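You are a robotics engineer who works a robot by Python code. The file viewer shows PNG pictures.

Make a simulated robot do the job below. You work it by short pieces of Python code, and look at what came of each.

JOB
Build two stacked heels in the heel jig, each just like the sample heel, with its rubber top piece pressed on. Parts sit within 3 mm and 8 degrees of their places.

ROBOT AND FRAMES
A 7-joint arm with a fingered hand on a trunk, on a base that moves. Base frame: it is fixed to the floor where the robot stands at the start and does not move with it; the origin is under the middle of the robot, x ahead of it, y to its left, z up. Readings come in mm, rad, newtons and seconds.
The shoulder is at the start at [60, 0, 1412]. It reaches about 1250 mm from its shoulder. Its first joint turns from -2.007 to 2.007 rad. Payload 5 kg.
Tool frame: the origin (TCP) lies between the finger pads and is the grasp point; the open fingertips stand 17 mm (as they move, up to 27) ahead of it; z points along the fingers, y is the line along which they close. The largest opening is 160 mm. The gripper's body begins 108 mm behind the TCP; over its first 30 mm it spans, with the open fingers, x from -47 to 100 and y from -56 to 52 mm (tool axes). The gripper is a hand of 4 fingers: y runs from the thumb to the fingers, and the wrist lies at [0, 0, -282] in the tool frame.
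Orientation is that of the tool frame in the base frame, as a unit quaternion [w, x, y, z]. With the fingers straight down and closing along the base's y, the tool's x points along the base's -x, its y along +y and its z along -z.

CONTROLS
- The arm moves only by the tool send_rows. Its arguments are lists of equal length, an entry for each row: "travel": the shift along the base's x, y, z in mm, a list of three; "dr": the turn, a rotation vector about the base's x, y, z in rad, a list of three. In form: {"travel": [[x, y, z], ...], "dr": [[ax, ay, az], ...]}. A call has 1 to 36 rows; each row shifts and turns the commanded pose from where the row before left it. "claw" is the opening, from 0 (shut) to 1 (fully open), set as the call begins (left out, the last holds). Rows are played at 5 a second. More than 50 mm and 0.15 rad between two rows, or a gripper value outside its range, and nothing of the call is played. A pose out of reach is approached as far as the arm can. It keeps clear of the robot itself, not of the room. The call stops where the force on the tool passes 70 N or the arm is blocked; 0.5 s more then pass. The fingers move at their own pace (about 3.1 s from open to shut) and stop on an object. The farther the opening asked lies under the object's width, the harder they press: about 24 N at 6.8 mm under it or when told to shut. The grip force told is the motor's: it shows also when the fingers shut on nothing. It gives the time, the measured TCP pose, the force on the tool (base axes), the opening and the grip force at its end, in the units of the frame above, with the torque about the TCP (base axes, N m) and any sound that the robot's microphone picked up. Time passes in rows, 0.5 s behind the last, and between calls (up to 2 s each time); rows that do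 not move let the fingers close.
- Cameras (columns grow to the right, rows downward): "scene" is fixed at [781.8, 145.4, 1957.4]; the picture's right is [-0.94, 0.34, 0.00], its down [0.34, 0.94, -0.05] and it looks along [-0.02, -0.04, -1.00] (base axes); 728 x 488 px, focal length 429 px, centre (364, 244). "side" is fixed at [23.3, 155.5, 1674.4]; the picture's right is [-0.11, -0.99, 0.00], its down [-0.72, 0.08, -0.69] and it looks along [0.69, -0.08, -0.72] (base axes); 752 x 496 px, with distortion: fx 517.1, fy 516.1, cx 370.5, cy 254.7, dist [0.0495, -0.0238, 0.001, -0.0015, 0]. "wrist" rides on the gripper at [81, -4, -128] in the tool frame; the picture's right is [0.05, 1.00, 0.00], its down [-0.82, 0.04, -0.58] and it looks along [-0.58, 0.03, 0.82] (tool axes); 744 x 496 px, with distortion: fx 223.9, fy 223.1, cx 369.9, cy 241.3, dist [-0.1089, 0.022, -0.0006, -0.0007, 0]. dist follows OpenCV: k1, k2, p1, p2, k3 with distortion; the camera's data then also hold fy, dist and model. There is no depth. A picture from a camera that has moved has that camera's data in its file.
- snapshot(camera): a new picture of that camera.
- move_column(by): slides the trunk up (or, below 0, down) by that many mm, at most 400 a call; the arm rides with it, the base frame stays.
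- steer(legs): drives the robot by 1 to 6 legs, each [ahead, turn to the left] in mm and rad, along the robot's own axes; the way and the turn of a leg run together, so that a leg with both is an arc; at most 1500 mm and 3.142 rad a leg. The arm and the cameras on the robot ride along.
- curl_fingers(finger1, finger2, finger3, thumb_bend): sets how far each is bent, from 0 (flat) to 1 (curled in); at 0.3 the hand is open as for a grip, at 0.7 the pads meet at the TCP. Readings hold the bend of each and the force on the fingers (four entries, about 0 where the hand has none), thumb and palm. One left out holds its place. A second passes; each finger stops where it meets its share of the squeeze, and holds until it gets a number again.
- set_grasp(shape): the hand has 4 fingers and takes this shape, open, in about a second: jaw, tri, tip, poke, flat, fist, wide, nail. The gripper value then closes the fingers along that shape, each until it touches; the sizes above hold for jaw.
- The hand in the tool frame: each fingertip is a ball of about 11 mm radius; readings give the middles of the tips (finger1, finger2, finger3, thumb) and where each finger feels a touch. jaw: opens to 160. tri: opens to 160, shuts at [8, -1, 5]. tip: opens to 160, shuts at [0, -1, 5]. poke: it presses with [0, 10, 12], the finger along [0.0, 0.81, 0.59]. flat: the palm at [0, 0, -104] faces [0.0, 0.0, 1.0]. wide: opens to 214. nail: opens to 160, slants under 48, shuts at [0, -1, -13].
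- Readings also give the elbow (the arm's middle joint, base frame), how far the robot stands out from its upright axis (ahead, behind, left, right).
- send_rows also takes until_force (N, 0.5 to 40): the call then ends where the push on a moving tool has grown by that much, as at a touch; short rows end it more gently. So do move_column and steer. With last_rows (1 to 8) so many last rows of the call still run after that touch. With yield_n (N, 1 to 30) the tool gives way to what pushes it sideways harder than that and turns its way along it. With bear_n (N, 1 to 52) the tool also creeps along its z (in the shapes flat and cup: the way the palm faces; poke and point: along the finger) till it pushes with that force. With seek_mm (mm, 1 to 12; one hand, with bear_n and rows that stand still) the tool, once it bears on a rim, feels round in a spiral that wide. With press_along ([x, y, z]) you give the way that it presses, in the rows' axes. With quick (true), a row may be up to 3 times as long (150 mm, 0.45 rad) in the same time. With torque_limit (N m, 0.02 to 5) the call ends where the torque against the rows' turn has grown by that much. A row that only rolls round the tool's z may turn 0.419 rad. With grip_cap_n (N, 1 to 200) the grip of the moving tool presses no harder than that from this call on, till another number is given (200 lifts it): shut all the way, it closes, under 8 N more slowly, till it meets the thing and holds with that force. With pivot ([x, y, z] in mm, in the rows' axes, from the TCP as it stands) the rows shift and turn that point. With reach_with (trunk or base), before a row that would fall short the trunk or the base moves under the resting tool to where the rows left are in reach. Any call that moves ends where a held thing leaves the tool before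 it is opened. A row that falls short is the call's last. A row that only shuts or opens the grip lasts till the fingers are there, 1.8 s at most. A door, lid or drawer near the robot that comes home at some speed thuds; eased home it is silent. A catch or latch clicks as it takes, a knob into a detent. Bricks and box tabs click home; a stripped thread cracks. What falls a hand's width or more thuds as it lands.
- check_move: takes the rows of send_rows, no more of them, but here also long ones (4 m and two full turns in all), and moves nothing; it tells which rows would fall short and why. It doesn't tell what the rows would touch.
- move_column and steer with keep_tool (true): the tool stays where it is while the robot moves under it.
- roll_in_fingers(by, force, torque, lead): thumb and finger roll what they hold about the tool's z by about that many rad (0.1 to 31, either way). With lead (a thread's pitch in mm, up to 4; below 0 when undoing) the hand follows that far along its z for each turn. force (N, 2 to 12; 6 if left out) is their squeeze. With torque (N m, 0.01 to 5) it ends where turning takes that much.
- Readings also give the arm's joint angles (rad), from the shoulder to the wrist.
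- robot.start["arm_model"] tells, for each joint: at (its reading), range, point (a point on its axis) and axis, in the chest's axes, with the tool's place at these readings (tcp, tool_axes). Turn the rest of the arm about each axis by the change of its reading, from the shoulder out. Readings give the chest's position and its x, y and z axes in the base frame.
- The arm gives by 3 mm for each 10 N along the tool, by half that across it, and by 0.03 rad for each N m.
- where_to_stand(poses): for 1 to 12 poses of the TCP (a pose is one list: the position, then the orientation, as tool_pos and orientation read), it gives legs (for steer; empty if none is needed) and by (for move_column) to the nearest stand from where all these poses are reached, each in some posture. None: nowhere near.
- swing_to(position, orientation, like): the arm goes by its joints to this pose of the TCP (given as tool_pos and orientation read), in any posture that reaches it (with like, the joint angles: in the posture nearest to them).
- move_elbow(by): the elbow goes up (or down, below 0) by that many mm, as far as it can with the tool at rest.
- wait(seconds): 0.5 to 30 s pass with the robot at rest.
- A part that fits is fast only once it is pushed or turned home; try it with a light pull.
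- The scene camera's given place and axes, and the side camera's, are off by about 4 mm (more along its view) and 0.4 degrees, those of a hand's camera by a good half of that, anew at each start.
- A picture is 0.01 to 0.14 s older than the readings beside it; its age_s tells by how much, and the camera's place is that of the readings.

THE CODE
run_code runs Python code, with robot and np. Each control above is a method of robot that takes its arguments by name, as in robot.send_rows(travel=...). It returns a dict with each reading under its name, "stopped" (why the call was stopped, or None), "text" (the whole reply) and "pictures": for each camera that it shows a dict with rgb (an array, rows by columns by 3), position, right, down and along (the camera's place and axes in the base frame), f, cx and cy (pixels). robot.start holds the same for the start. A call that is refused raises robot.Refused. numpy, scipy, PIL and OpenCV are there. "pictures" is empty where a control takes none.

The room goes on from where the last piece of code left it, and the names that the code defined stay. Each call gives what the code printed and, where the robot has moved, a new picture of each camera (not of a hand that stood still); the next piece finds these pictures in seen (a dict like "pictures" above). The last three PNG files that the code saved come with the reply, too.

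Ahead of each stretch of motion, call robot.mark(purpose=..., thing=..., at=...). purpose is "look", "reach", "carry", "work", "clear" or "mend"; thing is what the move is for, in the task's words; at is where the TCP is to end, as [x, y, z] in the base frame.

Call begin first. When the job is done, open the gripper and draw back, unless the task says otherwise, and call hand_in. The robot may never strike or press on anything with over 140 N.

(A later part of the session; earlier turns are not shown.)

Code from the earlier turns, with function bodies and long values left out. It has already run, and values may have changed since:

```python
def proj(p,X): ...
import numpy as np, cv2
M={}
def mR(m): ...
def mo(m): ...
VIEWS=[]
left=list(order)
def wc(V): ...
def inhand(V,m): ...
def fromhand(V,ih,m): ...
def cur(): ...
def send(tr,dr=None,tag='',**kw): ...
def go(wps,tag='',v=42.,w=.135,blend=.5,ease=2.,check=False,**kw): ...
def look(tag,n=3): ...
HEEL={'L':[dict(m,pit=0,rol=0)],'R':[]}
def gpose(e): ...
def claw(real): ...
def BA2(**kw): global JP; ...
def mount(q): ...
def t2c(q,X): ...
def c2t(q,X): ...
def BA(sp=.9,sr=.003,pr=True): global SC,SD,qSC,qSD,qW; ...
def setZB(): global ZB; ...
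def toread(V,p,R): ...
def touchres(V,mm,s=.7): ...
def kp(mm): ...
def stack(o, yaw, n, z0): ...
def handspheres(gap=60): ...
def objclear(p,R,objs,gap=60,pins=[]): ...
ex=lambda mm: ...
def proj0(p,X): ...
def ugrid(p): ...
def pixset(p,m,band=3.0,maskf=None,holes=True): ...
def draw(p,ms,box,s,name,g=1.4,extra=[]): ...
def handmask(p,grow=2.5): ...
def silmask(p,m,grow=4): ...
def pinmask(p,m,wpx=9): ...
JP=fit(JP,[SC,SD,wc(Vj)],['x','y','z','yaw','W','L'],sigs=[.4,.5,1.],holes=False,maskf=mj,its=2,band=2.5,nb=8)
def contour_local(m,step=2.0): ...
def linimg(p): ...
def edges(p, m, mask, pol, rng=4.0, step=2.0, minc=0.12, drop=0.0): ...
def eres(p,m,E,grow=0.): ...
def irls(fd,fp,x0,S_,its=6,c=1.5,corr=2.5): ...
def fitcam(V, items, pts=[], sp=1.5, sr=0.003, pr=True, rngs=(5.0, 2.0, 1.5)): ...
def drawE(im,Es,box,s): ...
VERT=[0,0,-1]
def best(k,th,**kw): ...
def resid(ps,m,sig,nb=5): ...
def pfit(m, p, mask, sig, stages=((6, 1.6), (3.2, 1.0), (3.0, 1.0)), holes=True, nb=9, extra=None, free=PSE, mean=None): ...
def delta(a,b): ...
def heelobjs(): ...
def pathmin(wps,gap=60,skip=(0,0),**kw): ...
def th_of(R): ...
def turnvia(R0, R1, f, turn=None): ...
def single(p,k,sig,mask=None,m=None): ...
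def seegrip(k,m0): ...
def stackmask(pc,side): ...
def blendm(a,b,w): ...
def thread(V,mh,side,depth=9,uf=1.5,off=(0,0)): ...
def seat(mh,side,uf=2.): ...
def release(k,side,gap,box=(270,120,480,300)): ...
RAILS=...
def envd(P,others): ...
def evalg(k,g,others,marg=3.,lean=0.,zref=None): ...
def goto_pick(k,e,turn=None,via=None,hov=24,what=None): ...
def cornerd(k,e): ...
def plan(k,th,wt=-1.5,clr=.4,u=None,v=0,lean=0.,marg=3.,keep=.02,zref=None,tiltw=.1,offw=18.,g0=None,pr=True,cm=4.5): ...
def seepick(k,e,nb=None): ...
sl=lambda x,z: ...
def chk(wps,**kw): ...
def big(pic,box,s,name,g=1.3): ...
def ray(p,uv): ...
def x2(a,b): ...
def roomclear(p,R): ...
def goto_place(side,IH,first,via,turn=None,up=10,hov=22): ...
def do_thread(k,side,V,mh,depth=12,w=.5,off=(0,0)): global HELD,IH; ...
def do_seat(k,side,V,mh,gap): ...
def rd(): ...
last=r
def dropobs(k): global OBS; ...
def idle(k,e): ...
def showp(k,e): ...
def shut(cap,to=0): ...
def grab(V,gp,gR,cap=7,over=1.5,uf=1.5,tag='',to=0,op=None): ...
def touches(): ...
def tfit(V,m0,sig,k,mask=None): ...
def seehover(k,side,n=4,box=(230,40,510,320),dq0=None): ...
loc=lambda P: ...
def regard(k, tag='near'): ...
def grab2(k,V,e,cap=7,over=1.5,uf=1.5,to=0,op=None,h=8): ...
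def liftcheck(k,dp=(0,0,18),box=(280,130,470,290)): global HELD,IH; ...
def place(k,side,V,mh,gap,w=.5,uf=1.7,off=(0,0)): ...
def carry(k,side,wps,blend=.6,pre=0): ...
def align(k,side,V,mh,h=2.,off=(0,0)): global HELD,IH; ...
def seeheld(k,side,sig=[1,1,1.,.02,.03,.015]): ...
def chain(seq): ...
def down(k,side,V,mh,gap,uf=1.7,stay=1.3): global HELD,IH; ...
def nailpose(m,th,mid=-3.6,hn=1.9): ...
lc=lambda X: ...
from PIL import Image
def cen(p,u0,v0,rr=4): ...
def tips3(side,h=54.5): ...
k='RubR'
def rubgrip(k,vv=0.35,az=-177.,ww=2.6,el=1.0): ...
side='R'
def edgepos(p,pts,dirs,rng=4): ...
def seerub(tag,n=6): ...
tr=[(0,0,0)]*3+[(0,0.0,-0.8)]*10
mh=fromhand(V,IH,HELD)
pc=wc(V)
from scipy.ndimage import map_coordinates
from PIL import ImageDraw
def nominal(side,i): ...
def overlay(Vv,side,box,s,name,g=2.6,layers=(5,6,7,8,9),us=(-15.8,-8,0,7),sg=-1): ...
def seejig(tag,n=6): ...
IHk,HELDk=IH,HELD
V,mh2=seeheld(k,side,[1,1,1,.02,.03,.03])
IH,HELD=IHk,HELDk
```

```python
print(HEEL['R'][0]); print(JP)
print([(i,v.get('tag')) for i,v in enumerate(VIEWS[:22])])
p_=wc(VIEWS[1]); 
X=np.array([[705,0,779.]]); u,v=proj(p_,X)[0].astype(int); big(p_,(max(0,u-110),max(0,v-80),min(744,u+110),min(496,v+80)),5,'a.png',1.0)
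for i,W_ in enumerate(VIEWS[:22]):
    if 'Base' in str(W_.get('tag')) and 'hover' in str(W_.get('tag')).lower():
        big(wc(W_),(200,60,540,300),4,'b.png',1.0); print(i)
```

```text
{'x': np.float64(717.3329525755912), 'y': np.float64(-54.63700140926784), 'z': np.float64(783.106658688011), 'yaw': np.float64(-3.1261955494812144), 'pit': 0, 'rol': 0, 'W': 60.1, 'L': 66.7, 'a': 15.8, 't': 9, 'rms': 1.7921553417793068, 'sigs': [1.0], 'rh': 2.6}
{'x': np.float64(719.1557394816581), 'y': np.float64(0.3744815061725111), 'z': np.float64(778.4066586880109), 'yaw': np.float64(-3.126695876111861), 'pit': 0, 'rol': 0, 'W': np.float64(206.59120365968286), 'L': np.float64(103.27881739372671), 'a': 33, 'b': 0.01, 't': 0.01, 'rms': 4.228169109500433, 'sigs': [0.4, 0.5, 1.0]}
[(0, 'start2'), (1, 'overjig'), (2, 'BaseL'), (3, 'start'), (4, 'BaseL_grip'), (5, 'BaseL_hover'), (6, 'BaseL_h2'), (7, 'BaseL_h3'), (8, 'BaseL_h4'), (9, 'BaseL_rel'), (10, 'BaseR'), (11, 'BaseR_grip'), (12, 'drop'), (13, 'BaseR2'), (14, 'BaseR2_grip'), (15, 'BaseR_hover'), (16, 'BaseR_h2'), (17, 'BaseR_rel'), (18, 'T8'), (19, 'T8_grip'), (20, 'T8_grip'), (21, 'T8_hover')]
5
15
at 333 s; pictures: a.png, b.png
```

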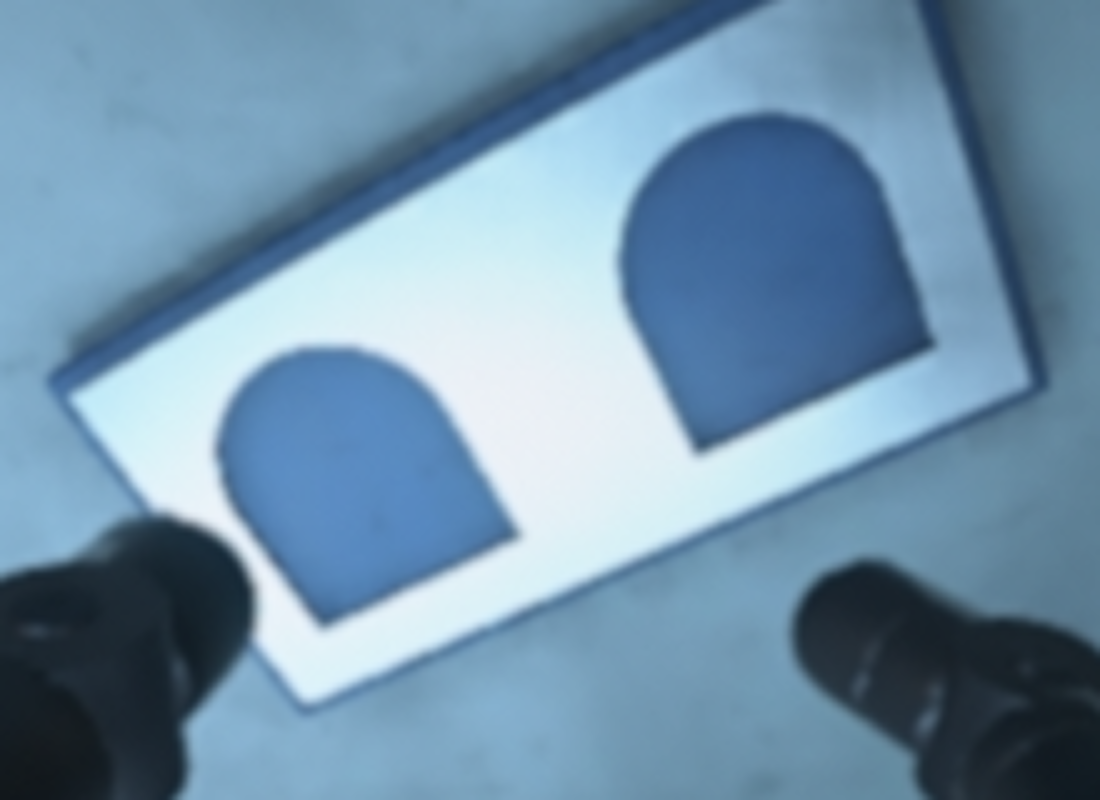

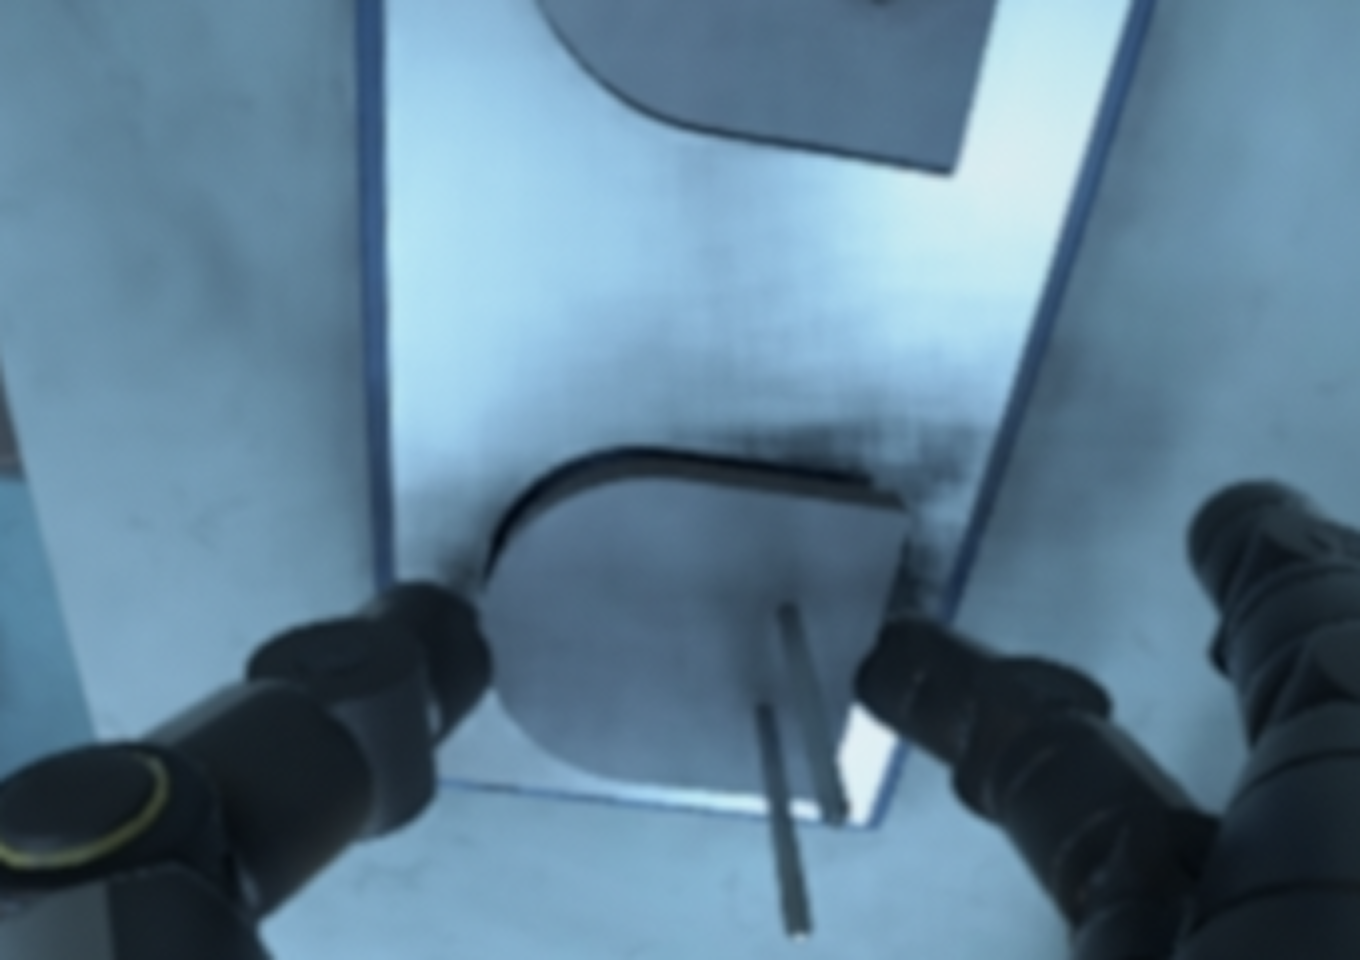

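```python
mR_=dict(nominal('R',9),z=840.6,y=-55.0)
ih_now=inhand(V,mR_); print(ih_now[0])
p0,R0=cur()
dv=R0@(ih_now[0]-np.array([0.3,4.8,4.9])); print(dv)
robot.mark(purpose="work",thing="light check pull on the right heel's rubber top piece",at=[float(x) for x in p0+dv])
r=send([tuple(dv/2),tuple(dv/2)],tag='settle',until_force=2.0)
r=shut(7)
if min(last['finger forces'][1],last['finger forces'][4])<4.5: shut(7)
Va=look('R_pull0',6); Va['dq']=V['dq'].copy()
F0=np.array(last.get('mean force',last['force'])); print(F0)
big(wc(Va),(315,125,425,250),8,'a.png',2.2)
```

```text
[3.71 4.83 8.21]
[-0.08  2.36 -4.12]
[settle] t=334.2 stop=None pos=[713.1, -55.7, 843.7] dev=[ 0.8 -2.  -1.6 -1.1 -3.   1.1] F=[0.0, -0.5, -0.7] gap=46.6 grip=0.0 f2=[-0.5 35.7  7. ] th=[ -0.1 -36.6   4.7] ff=[0.0, 0.0, 0.1, 0.1, 0.0, 0.0] q=[-0.14  0.71 -0.1   2.17 -0.6   0.38  0.63] {}
[close] t=335.5 stop=None pos=[712.9, -55.9, 843.3] dev=[ 0.3 -1.6 -1.5 -0.8 -2.1  0.8] F=[-0.3, -0.4, 0.1] gap=39.3 grip=7.1 f2=[ 0.4 28.6  6. ] th=[ -0.3 -33.1   3.6] ff=[0.1, 5.9, 0.1, 0.1, 6.3, 0.0] q=[-0.14  0.71 -0.1   2.17 -0.6   0.38  0.63] {'mean force': [0.02, -0.45, 0.19], 'touch': [None, [0.3, 20.7, 7.4], None, [1.9, -22.8, 3.7]]}
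   idle [[29.0, 112.0, -4.0], [-31.0, 111.0, -4.0]]
   touch angles [9, -3]
[ 0.02 -0.45  0.19]
at 335 s; pictures: scene, wrist, side, a.png
```

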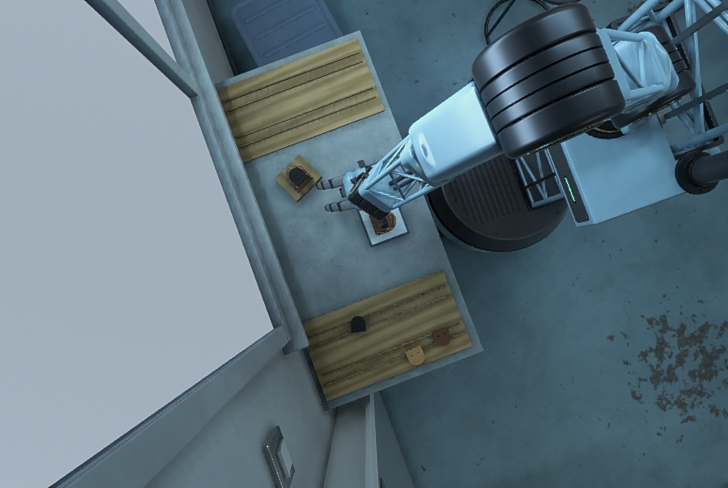

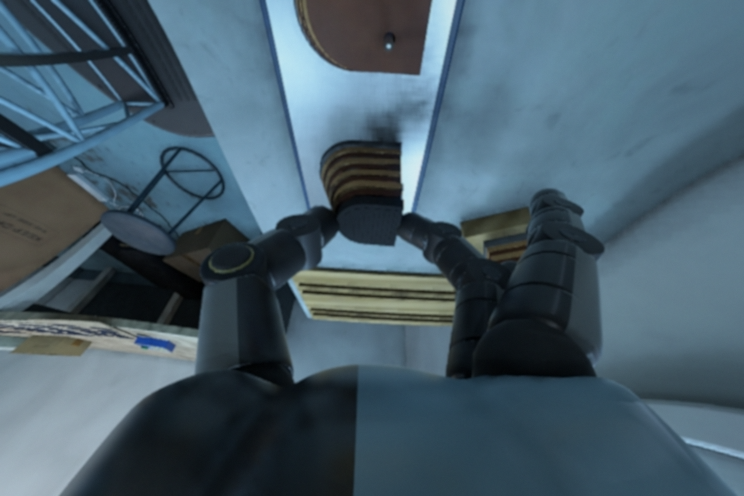

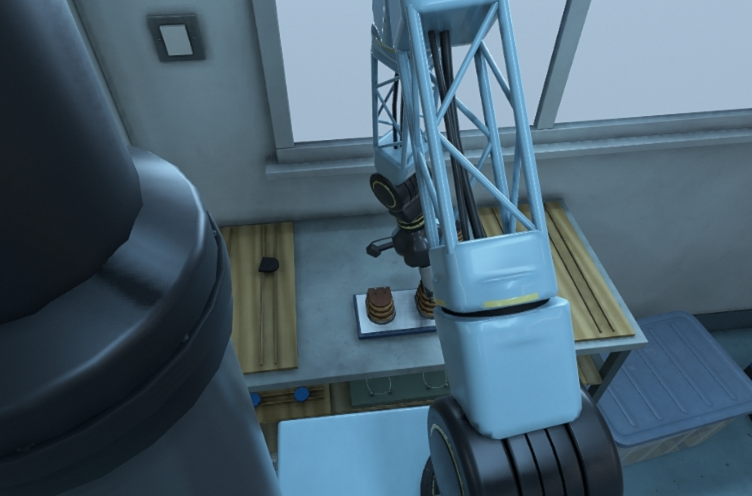

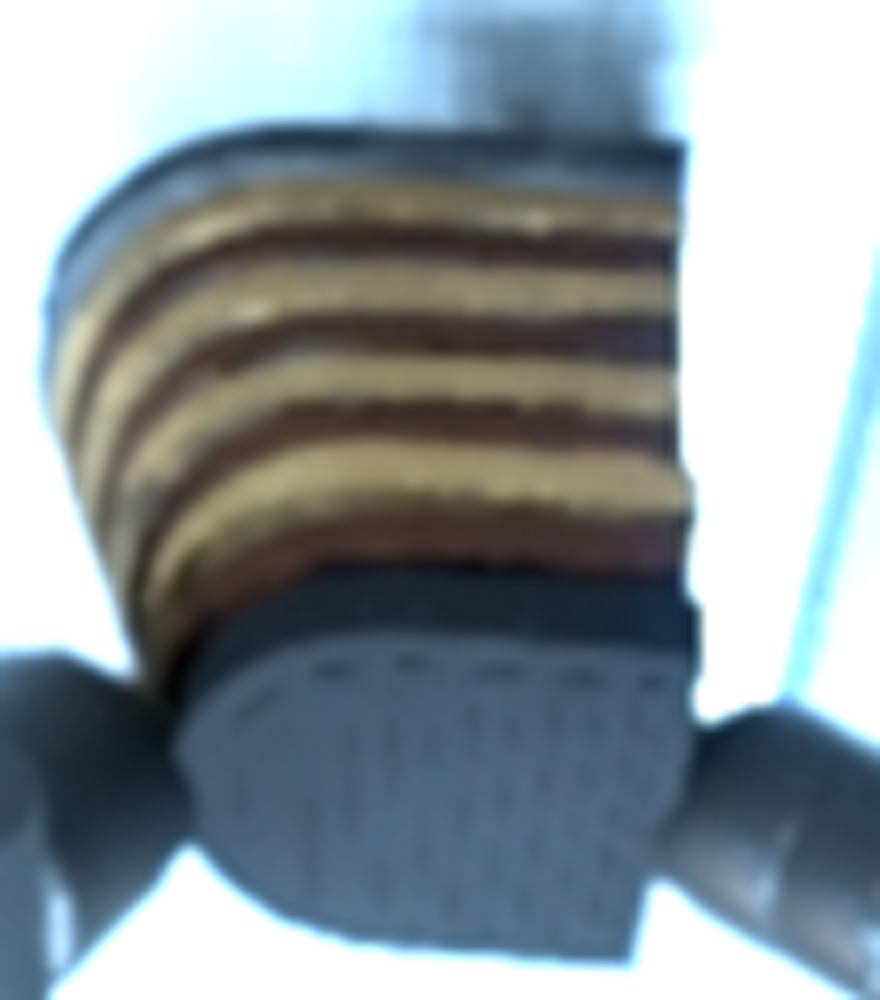

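```python
r=send([(0,0,0.9),(0,0,0.9),(0,0,0.8),(0,0,0),(0,0,0),(0,0,0)],tag='check pull',until_force=3.5)
Vb=look('R_pull1',6); Vb['dq']=V['dq'].copy()
def vshift(pa,pb,box,rng=6):
    A=np.array(pa['flt'] if 'flt' in pa else pa['rgb'],float).mean(2); B=np.array(pb['flt'] if 'flt' in pb else pb['rgb'],float).mean(2)
    yy,xx=np.mgrid[box[1]:box[3],box[0]:box[2]]; a=A[yy,xx]; a=(a-a.mean())/a.std(); best_=(-9,0,0)
    for du in np.arange(-2,2.01,.25):
      for dv_ in np.arange(-rng,rng+.01,.1):
        b=map_coordinates(B,[yy+dv_,xx+du],order=1); c=(a*(b-b.mean())/b.std()).mean()
        if c>best_[0]: best_=(c,du,dv_)
    return np.round(best_,2)
pa,pb=wc(Va),wc(Vb)
for nm,bx in (('rubber far edge',(355,236,400,250)),('rubber near edge',(350,199,392,212)),('upper lifts',(345,176,395,196)),('lower lifts',(345,148,395,172)),('left heel edge',(350,62,425,82)),('far board',(320,270,440,325))):
    print(nm,vshift(pa,pb,bx,4))
big(pb,(315,125,425,250),8,'a.png',2.2)
```

```text
[check pull] t=336.9 stop=None pos=[710.8, -55.2, 847.4] dev=[-1.5 -0.7  0.5 -0.8 -1.1  0.3] F=[-0.3, -1.5, -1.7] gap=39.0 grip=6.8 f2=[ 0.4 28.6  6. ] th=[ -0.3 -33.1   3.6] ff=[0.1, 5.8, 0.0, 0.0, 5.7, 0.0] q=[-0.13  0.7  -0.1   2.17 -0.6   0.38  0.63] {'mean force': [0.25, 0.0, -1.34], 'touch': [None, [0.4, 21.0, 6.7], None, [1.6, -23.2, 4.0]]}
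rubber far edge [ 1.   0.  -0.3]
rubber near edge [ 0.99  0.5  -0.6 ]
upper lifts [ 0.98  0.75 -0.5 ]
lower lifts [ 0.98 -0.5  -0.2 ]
left heel edge [ 1.   0.  -0.1]
far board [ 0.99 -1.75 -1.2 ]
at 337 s; pictures: scene, wrist, side, a.png
```

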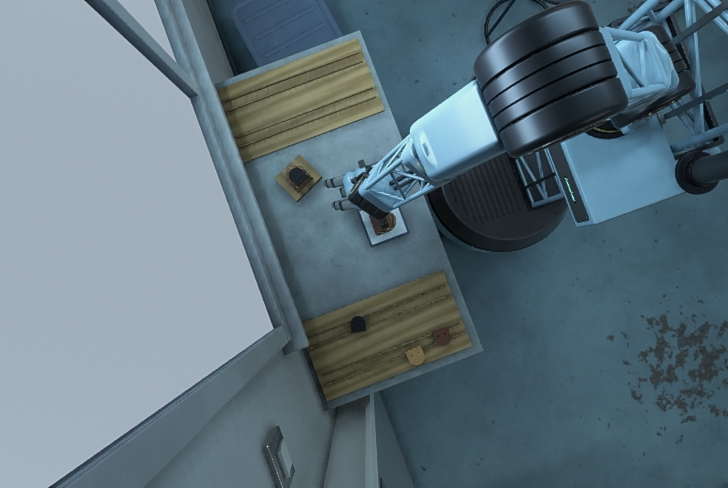

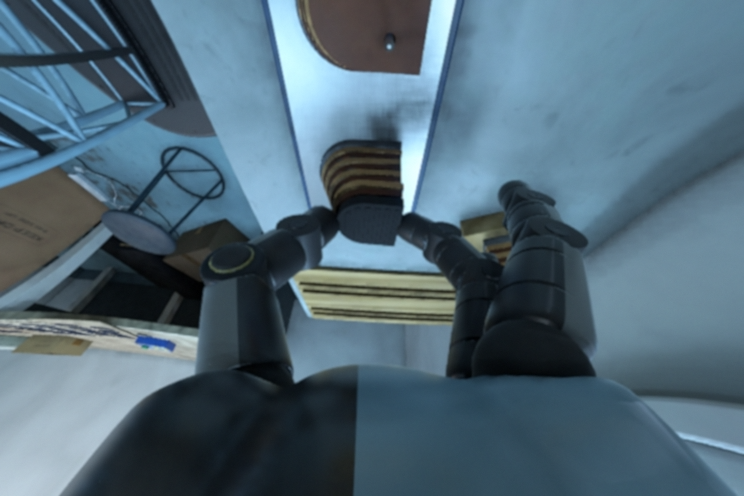

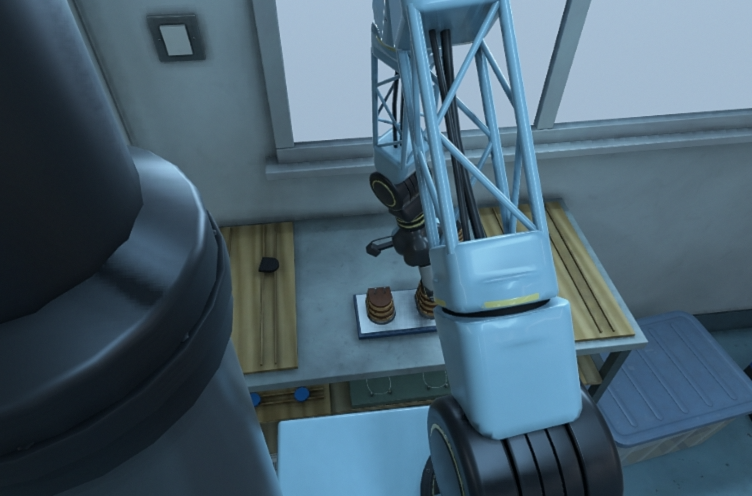

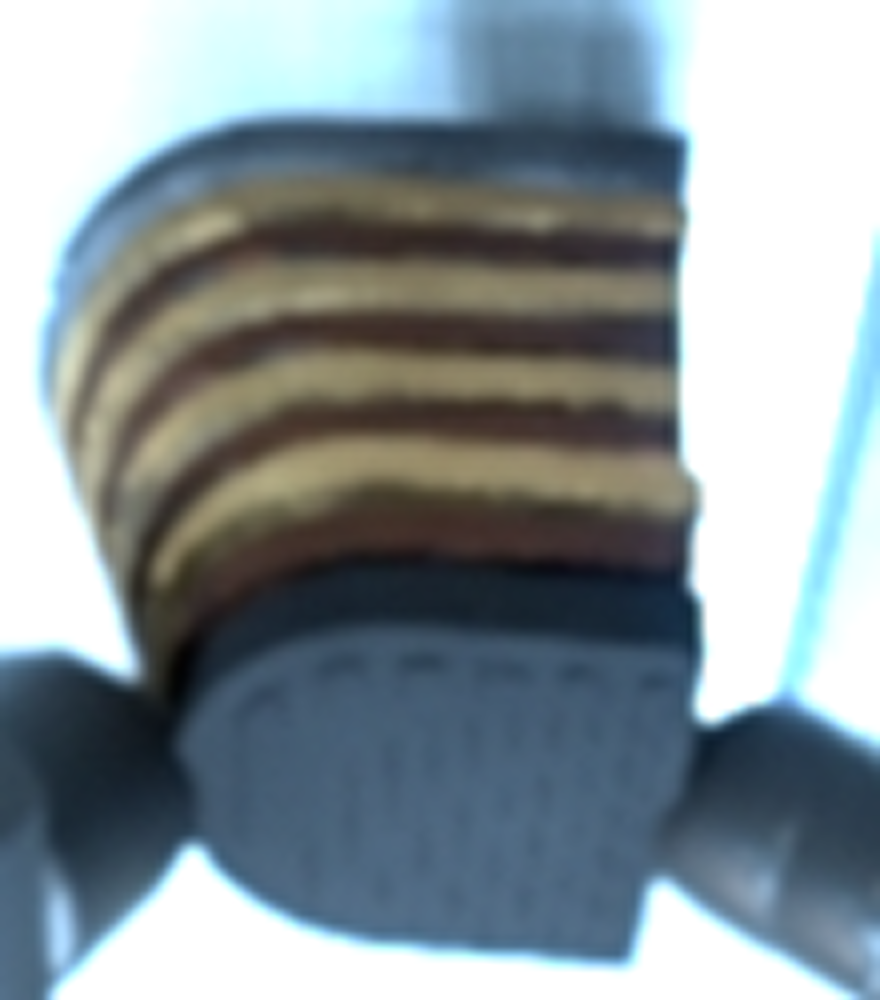

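```python
robot.mark(purpose="work",thing="right heel back down in its pocket",at=[712.9,-55.9,843.5])
r=send([(0,0,-1.0),(0,0,-1.0),(0,0,-0.7),(0,0,0),(0,0,0)],tag='set down',until_force=3.5)
Vc=look('R_pull2',6); Vc['dq']=V['dq'].copy(); pcc=wc(Vc)
for nm,bx in (('rubber far edge',(355,236,400,250)),('lower lifts',(345,148,395,172)),('base edge',(345,134,400,146)),('left heel edge',(350,62,425,82))):
    print(nm,vshift(pa,pcc,bx,4))
fz=last.get('mean force',last['force'])[2]
if fz>-0.6:
    robot.mark(purpose="clear",thing="rubber top piece (right heel)",at=[712.9,-55.9,885.0])
    r=send([(0,0,0)]*3,tag='open',claw=claw(54))
    IHk,HELDk=IH,HELD
    V,mh2=seeheld(k,side,[1,1,1,.02,.03,.03])
    overlay(V,'R',(315,125,425,250),8,'a.png',g=2.2,layers=(1,2,3,4,5,6,7,8,9),us=(-15.8,0,10))
    HEEL['R'].append(dict(nominal('R',9),name='RubR'))
print(left)
```

```text
[set down] t=338.0 stop=None pos=[712.2, -54.3, 843.5] dev=[ 0.3  0.1 -0.7 -0.7 -0.9  0. ] F=[-0.6, -0.9, -0.8] gap=39.0 grip=6.9 f2=[ 0.4 28.6  6. ] th=[ -0.3 -33.1   3.6] ff=[0.0, 5.9, 0.0, 0.0, 6.0, 0.0] q=[-0.14  0.71 -0.1   2.17 -0.6   0.38  0.63] {'mean force': [-0.04, -0.41, -0.38], 'touch': [None, [0.2, 20.2, 7.1], None, [0.3, -23.4, 4.0]]}
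rubber far edge [1. 0. 0.]
lower lifts [ 0.99 -0.25  0.1 ]
base edge [0.99 0.   0.4 ]
left heel edge [ 1.  -0.5  0.8]
[open] t=339.9 stop=None pos=[712.3, -53.9, 843.0] dev=[ 0.1  0.4 -1.  -0.8 -0.2 -0. ] F=[0.1, 0.0, 0.0] gap=49.9 grip=0.0 f2=[ 0.2 36.5  7.1] th=[ -0.7 -37.4   4.1] ff=[0.1, 0.1, 0.0, 0.1, 0.0, 0.0] q=[-0.14  0.71 -0.1   2.17 -0.6   0.38  0.63] {'mean force': [0.1, -0.22, 0.1]}
dq [-0.07  0.56  0.36  1.5   0.24  3.05  0.02] +- [0.52 0.9  0.43 2.12 2.8  0.75] rms 0.32 [156]
d=[-0.2  1.1  1. ] [-2.5 -0.4  6.5] rms=8.8 sd=[0.06 0.21 0.22 0.27 0.39 0.32]
held x=717.0 y=-51.5 z=839.3 W=40.8 L=43.0 a=15.8 t=8.0 yaw=-181.6 pit=-0.5 rol=6.5 e=1.00 rms=8.8 [0.4 0.5]
['T4', 'B1', 'RubL']
at 340 s; pictures: scene, wrist, side, a.png
```

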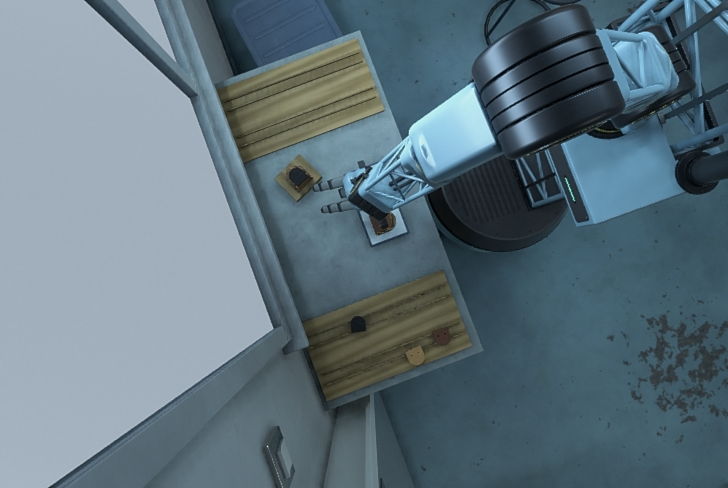

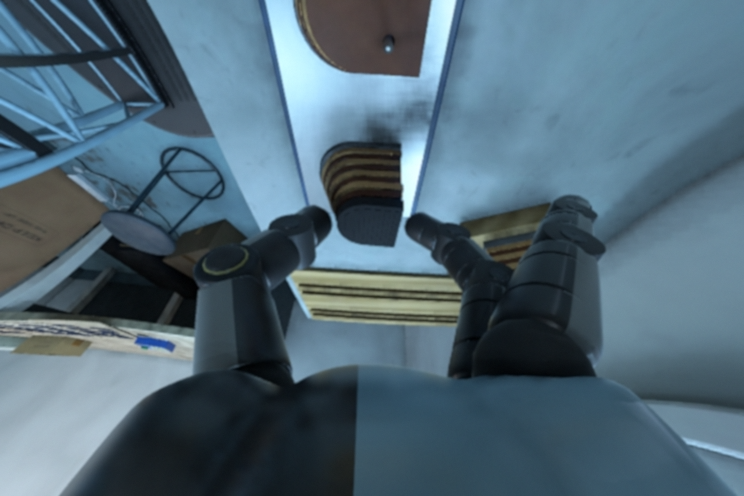

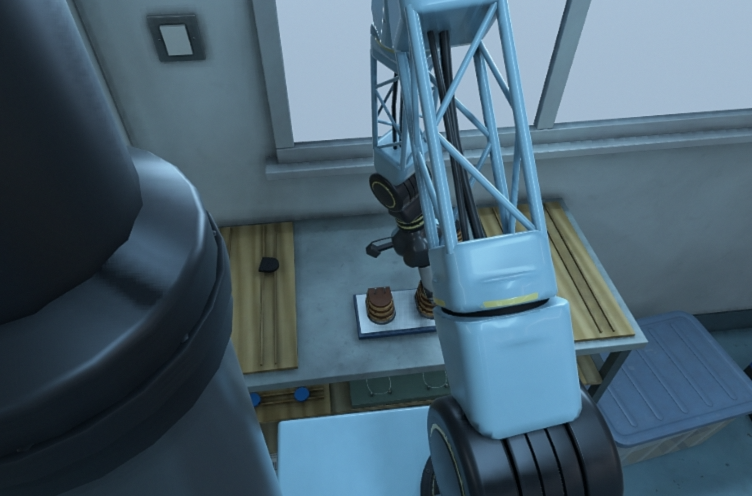

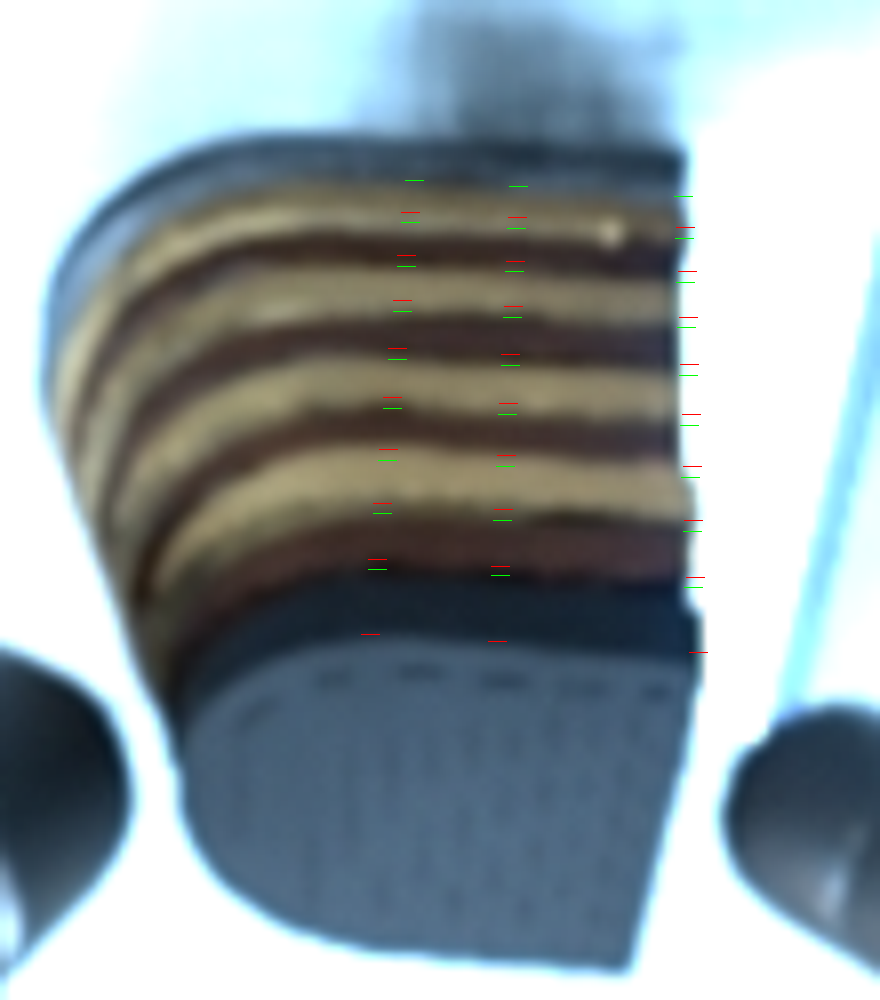

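```python
k='T4'
e=best(k,91,zref=VERT)
wps,gp=goto_pick(k,e,via=[((712,-15,886),0.1),((722,150,884),0.55),((738,385,850),0.97)])
wps=[wps[0],wps[1],wps[2],wps[3],(wps[-1][0]+np.array([0,-4,22.]),wps[-1][1]),wps[-1]]
print([ (np.round(w[0],1).tolist(), round(float(th_of(w[1])),1)) for w in wps])
chk(wps,blend=.8); print(pathmin(wps,gap=54,blend=.8))
```

```text
T4 cost 4.3 th 91 jig 177 uvw [ 5.4 -0.7  1.4] dir [-94.  -0.] ang [ 5. 14.] w [0.2 2.3] off 0 gap 44.6 {'board': -0.0, 'rail': 0.3} {}
      idle {'rail': 1.1, 'board': 3.5} tcp [742.5 430.  787.3] z [ 0.01  0.   -1.  ]
rows 16 sample 31.0 heels [  5.   6.  20.  40. 303. 326. 325. 323.] 40.0 room 40.0
[([712.4, -54.0, 868.6], 89.8), ([712.0, -15.0, 886.0], 89.8), ([722.0, 150.0, 884.0], 90.2), ([738.0, 385.0, 850.0], 90.6), ([742.3, 426.0, 833.3], 90.7), ([742.3, 430.0, 811.3], 90.7)]
15 every row is in reach
fingertips at the last pose, as now bent (base frame): [[865.0, 461.0, 826.0], [778.0, 430.0, 805.0], [866.0, 401.0, 828.0], [704.0, 430.0, 808.0]]
rows 15 sample 31.0 heels [  5.   7.  22.  43. 279. 309. 321. 323.] 43.0 room 40.0
[[ 31.02   5.22 147.09]
 [ 35.48   6.97 143.22]
 [ 56.68  21.64 135.54]
 [ 90.27  42.9  131.62]
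 [123.83  43.61 128.89]
 [160.55  47.26 126.24]
 [199.09  66.81 123.62]
 [238.02  93.94 121.54]
 [277.03 126.9  120.36]
 [316.62 163.44 119.67]
 [356.66 201.84 119.41]
 [397.02 241.01 119.76]
 [437.25 278.82  98.25]
 [473.44 309.35  61.36]
 [489.45 320.6   44.35]
 [493.22 322.74  40.32]]
at 340 s; pictures: scene, wrist, side
```

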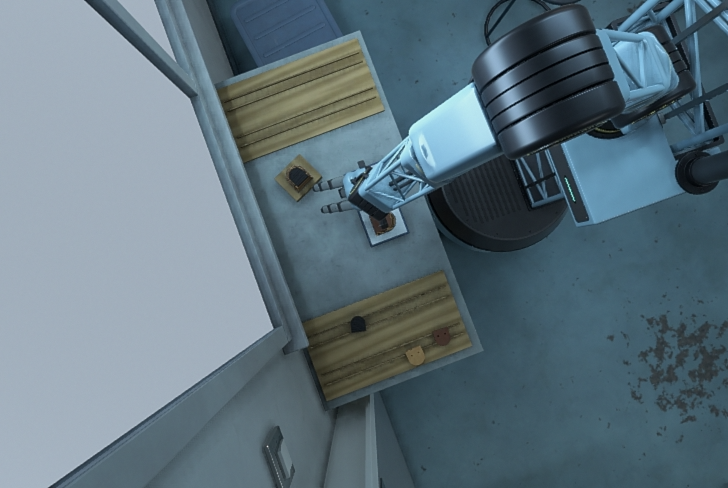

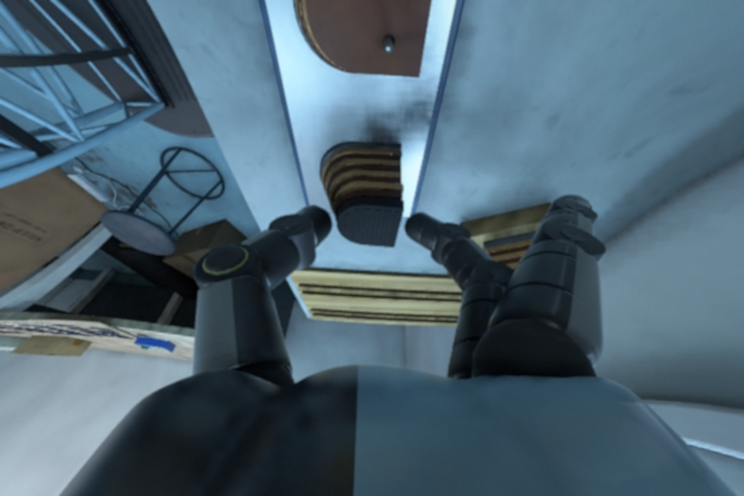

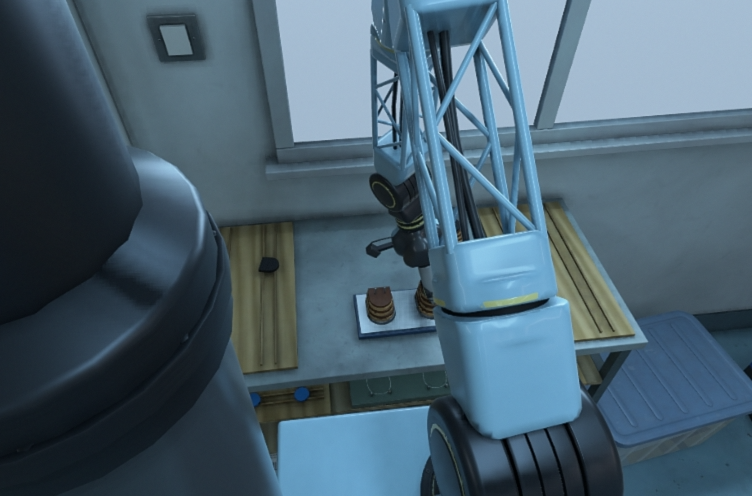

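```python
robot.mark(purpose="reach",thing="leather lift (tan, seventh layer of the left heel)",at=[float(x) for x in gp])
r=go(wps,'to T4',blend=.8)
R0_=list(RAILS); V=seepick(k,e); RAILS[:]=R0_
e=plan(k,91,zref=VERT,g0=e['g'],clr=1.2)
print(M[k])
```

```text
[to T4] t=343.3 stop=None pos=[744.0, 430.2, 810.8] dev=[ 1.7  0.2 -0.5 -1.4 -2.5 -0.3] F=[-0.3, 0.3, -0.8] gap=50.1 grip=0.1 f2=[ 0.2 36.5  7.1] th=[ -0.7 -37.4   4.1] ff=[0.0, 0.0, 0.1, 0.0, 0.0, 0.0] q=[-0.53  0.92  0.2   1.7  -0.31  0.54  0.91] {}
T4 d=[-0.8  1.5  0.3] [-0.6 -1.   0.9] rms=3.8 sd=[0.04 0.21 0.38 0.25 0.57 0.6 ]
jig shift [-0.03  0.06 -0.02]
dq [ 0.47 -0.94 -0.04 -1.6  -0.45  2.53] mount [ 0.2   1.14 -0.98]
ZB 769.0 B2 775.2
T4 cost 4.7 th 91 jig 177 uvw [6.1 0.3 1.5] dir [-94.  -0.] ang [ 6. 14.] w [0.3 2.4] off 1 gap 44.6 {'board': -0.0, 'rail': 1.2} {}
      idle {'rail': 1.5, 'board': 3.5} tcp [742.4 430.8 787.3] z [ 0.01  0.   -1.  ]
{'x': np.float64(742.4635572187273), 'y': np.float64(424.57281378960124), 'z': np.float64(782.0142924702857), 'yaw': np.float64(1.6516707511728692), 'pit': np.float64(0.19616381007284853), 'rol': np.float64(0.0011020222312999796), 'W': 44.75, 'L': 47.989999999999995, 'a': 15.8, 't': 5.9, 'e': 1, 'rms': 2.924114236921199, 'sigs': [0.4, 0.5], 'rh': 2.6}
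at 343 s; pictures: scene, wrist, side, a.png
```

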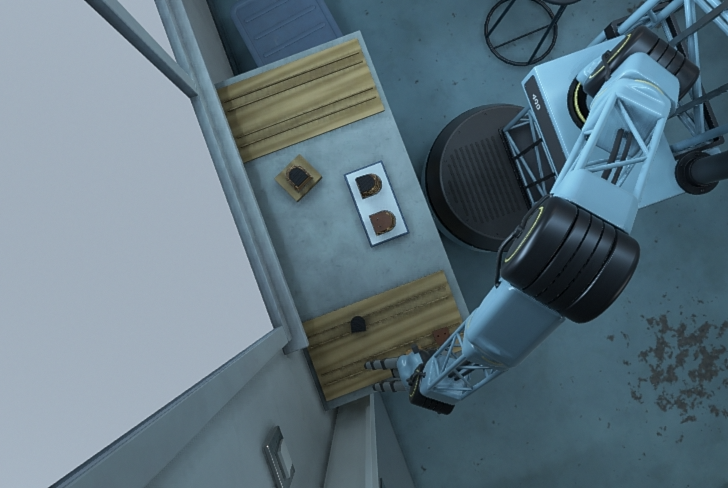

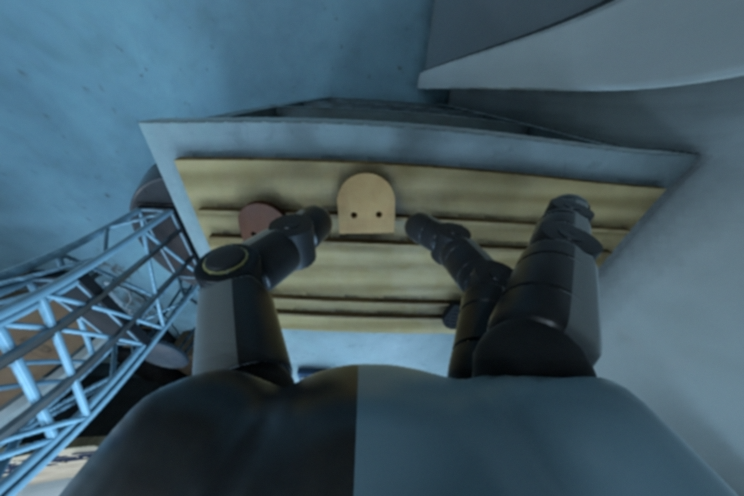

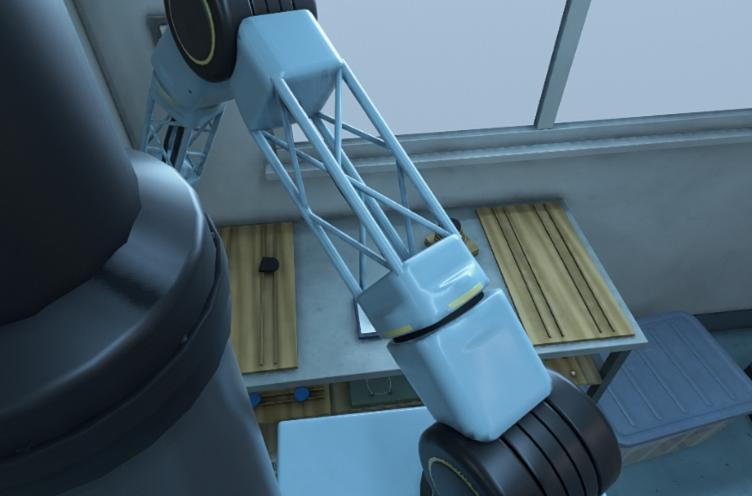

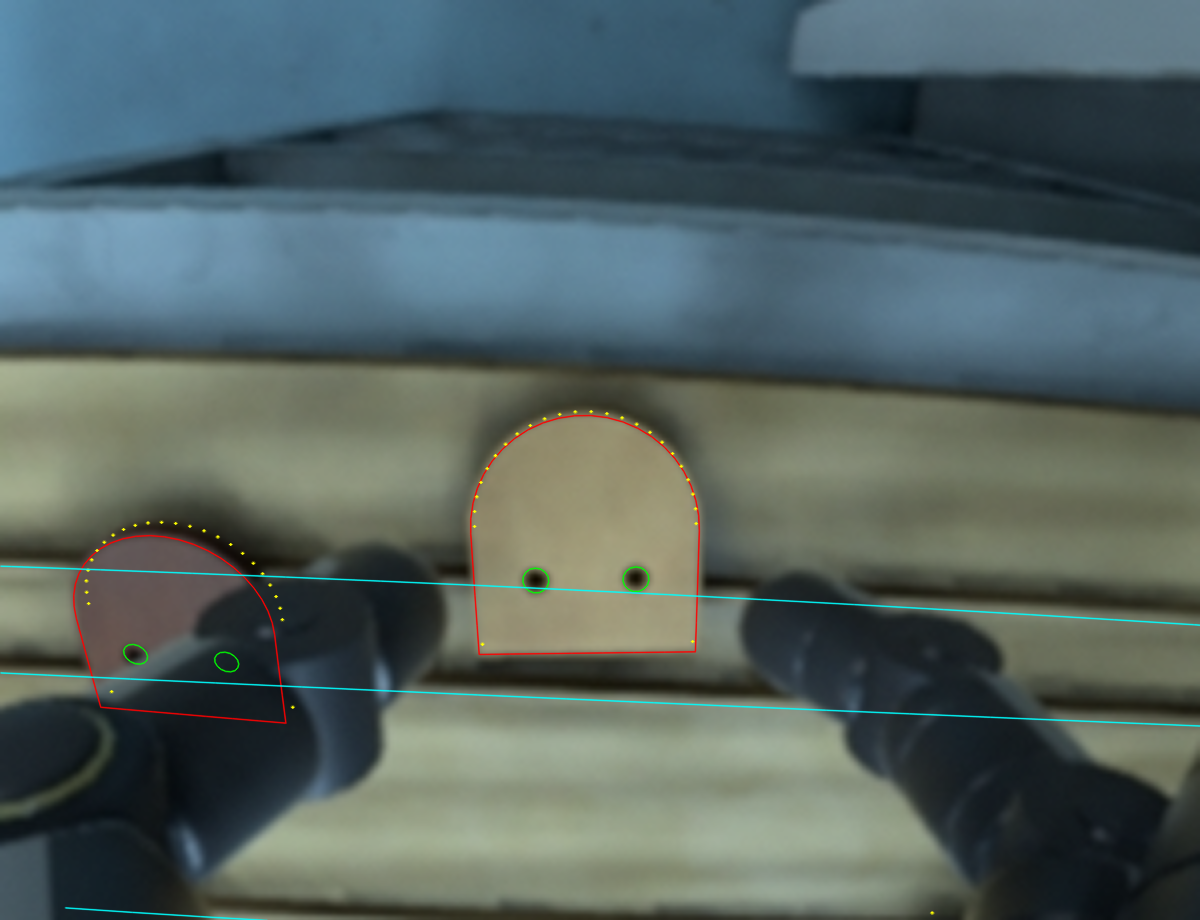

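```python
gp,gR=gpose(e)
robot.mark(purpose="reach",thing="leather lift (tan, seventh layer of the left heel)",at=[float(x) for x in gp])
ok=grab(V,gp,gR,cap=7,tag=k)
print(ok)
if ok:
    if min(last['finger forces'][1],last['finger forces'][4])<4.5: shut(7)
    V,HELD,IH=seegrip(k,M[k])
```

```text
[down T4] t=345.2 stop=stopped in row 5: the force on the tool changed by as much a pos=[741.9, 432.2, 787.4] dev=[ 0.3  0.3 -0.1 -3.  -3.2  3.1] F=[0.2, 1.6, 1.0] gap=49.4 grip=0.0 f2=[ 0.2 36.5  7.1] th=[ -0.7 -37.4   4.1] ff=[0.0, 0.0, 0.0, 0.0, 1.5, 0.0] q=[-0.55  0.95  0.18  1.7  -0.32  0.51  0.92] {'touch': [None, None, None, [-3.8, -40.4, 16.2]]}
   stopped 0.3 mm over the plan
[close] t=346.5 stop=None pos=[742.0, 431.9, 787.3] dev=[ 0.3 -0.1 -0.2 -2.1 -2.2  2.2] F=[-0.4, -0.1, 2.7] gap=41.3 grip=7.0 f2=[ 0.2 30.2  6.1] th=[ -0.8 -33.8   4.1] ff=[0.1, 5.6, 0.0, 0.1, 6.2, 0.1] q=[-0.55  0.96  0.18  1.7  -0.32  0.51  0.92] {'mean force': [-0.6, 0.66, 1.05], 'touch': [None, [-1.2, 22.7, 7.0], None, [-0.6, -25.3, 9.0]]}
   idle [[30.0, 111.0, -3.0], [-30.0, 110.0, -4.0]]
   touch angles [7, 25]
True
T4 d=[-0.3  0.9 -0.3] [-3.   1.1  3.9] rms=2.3 sd=[0.04 0.17 0.29 0.26 0.53 0.55]
   in hand [-5.24 -0.55  5.82] touch in part [array([  3.8, -23.3,   1.4]), array([ 5.7, 24.4, -3.9])]
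at 346 s; pictures: scene, wrist, side, a.png
```

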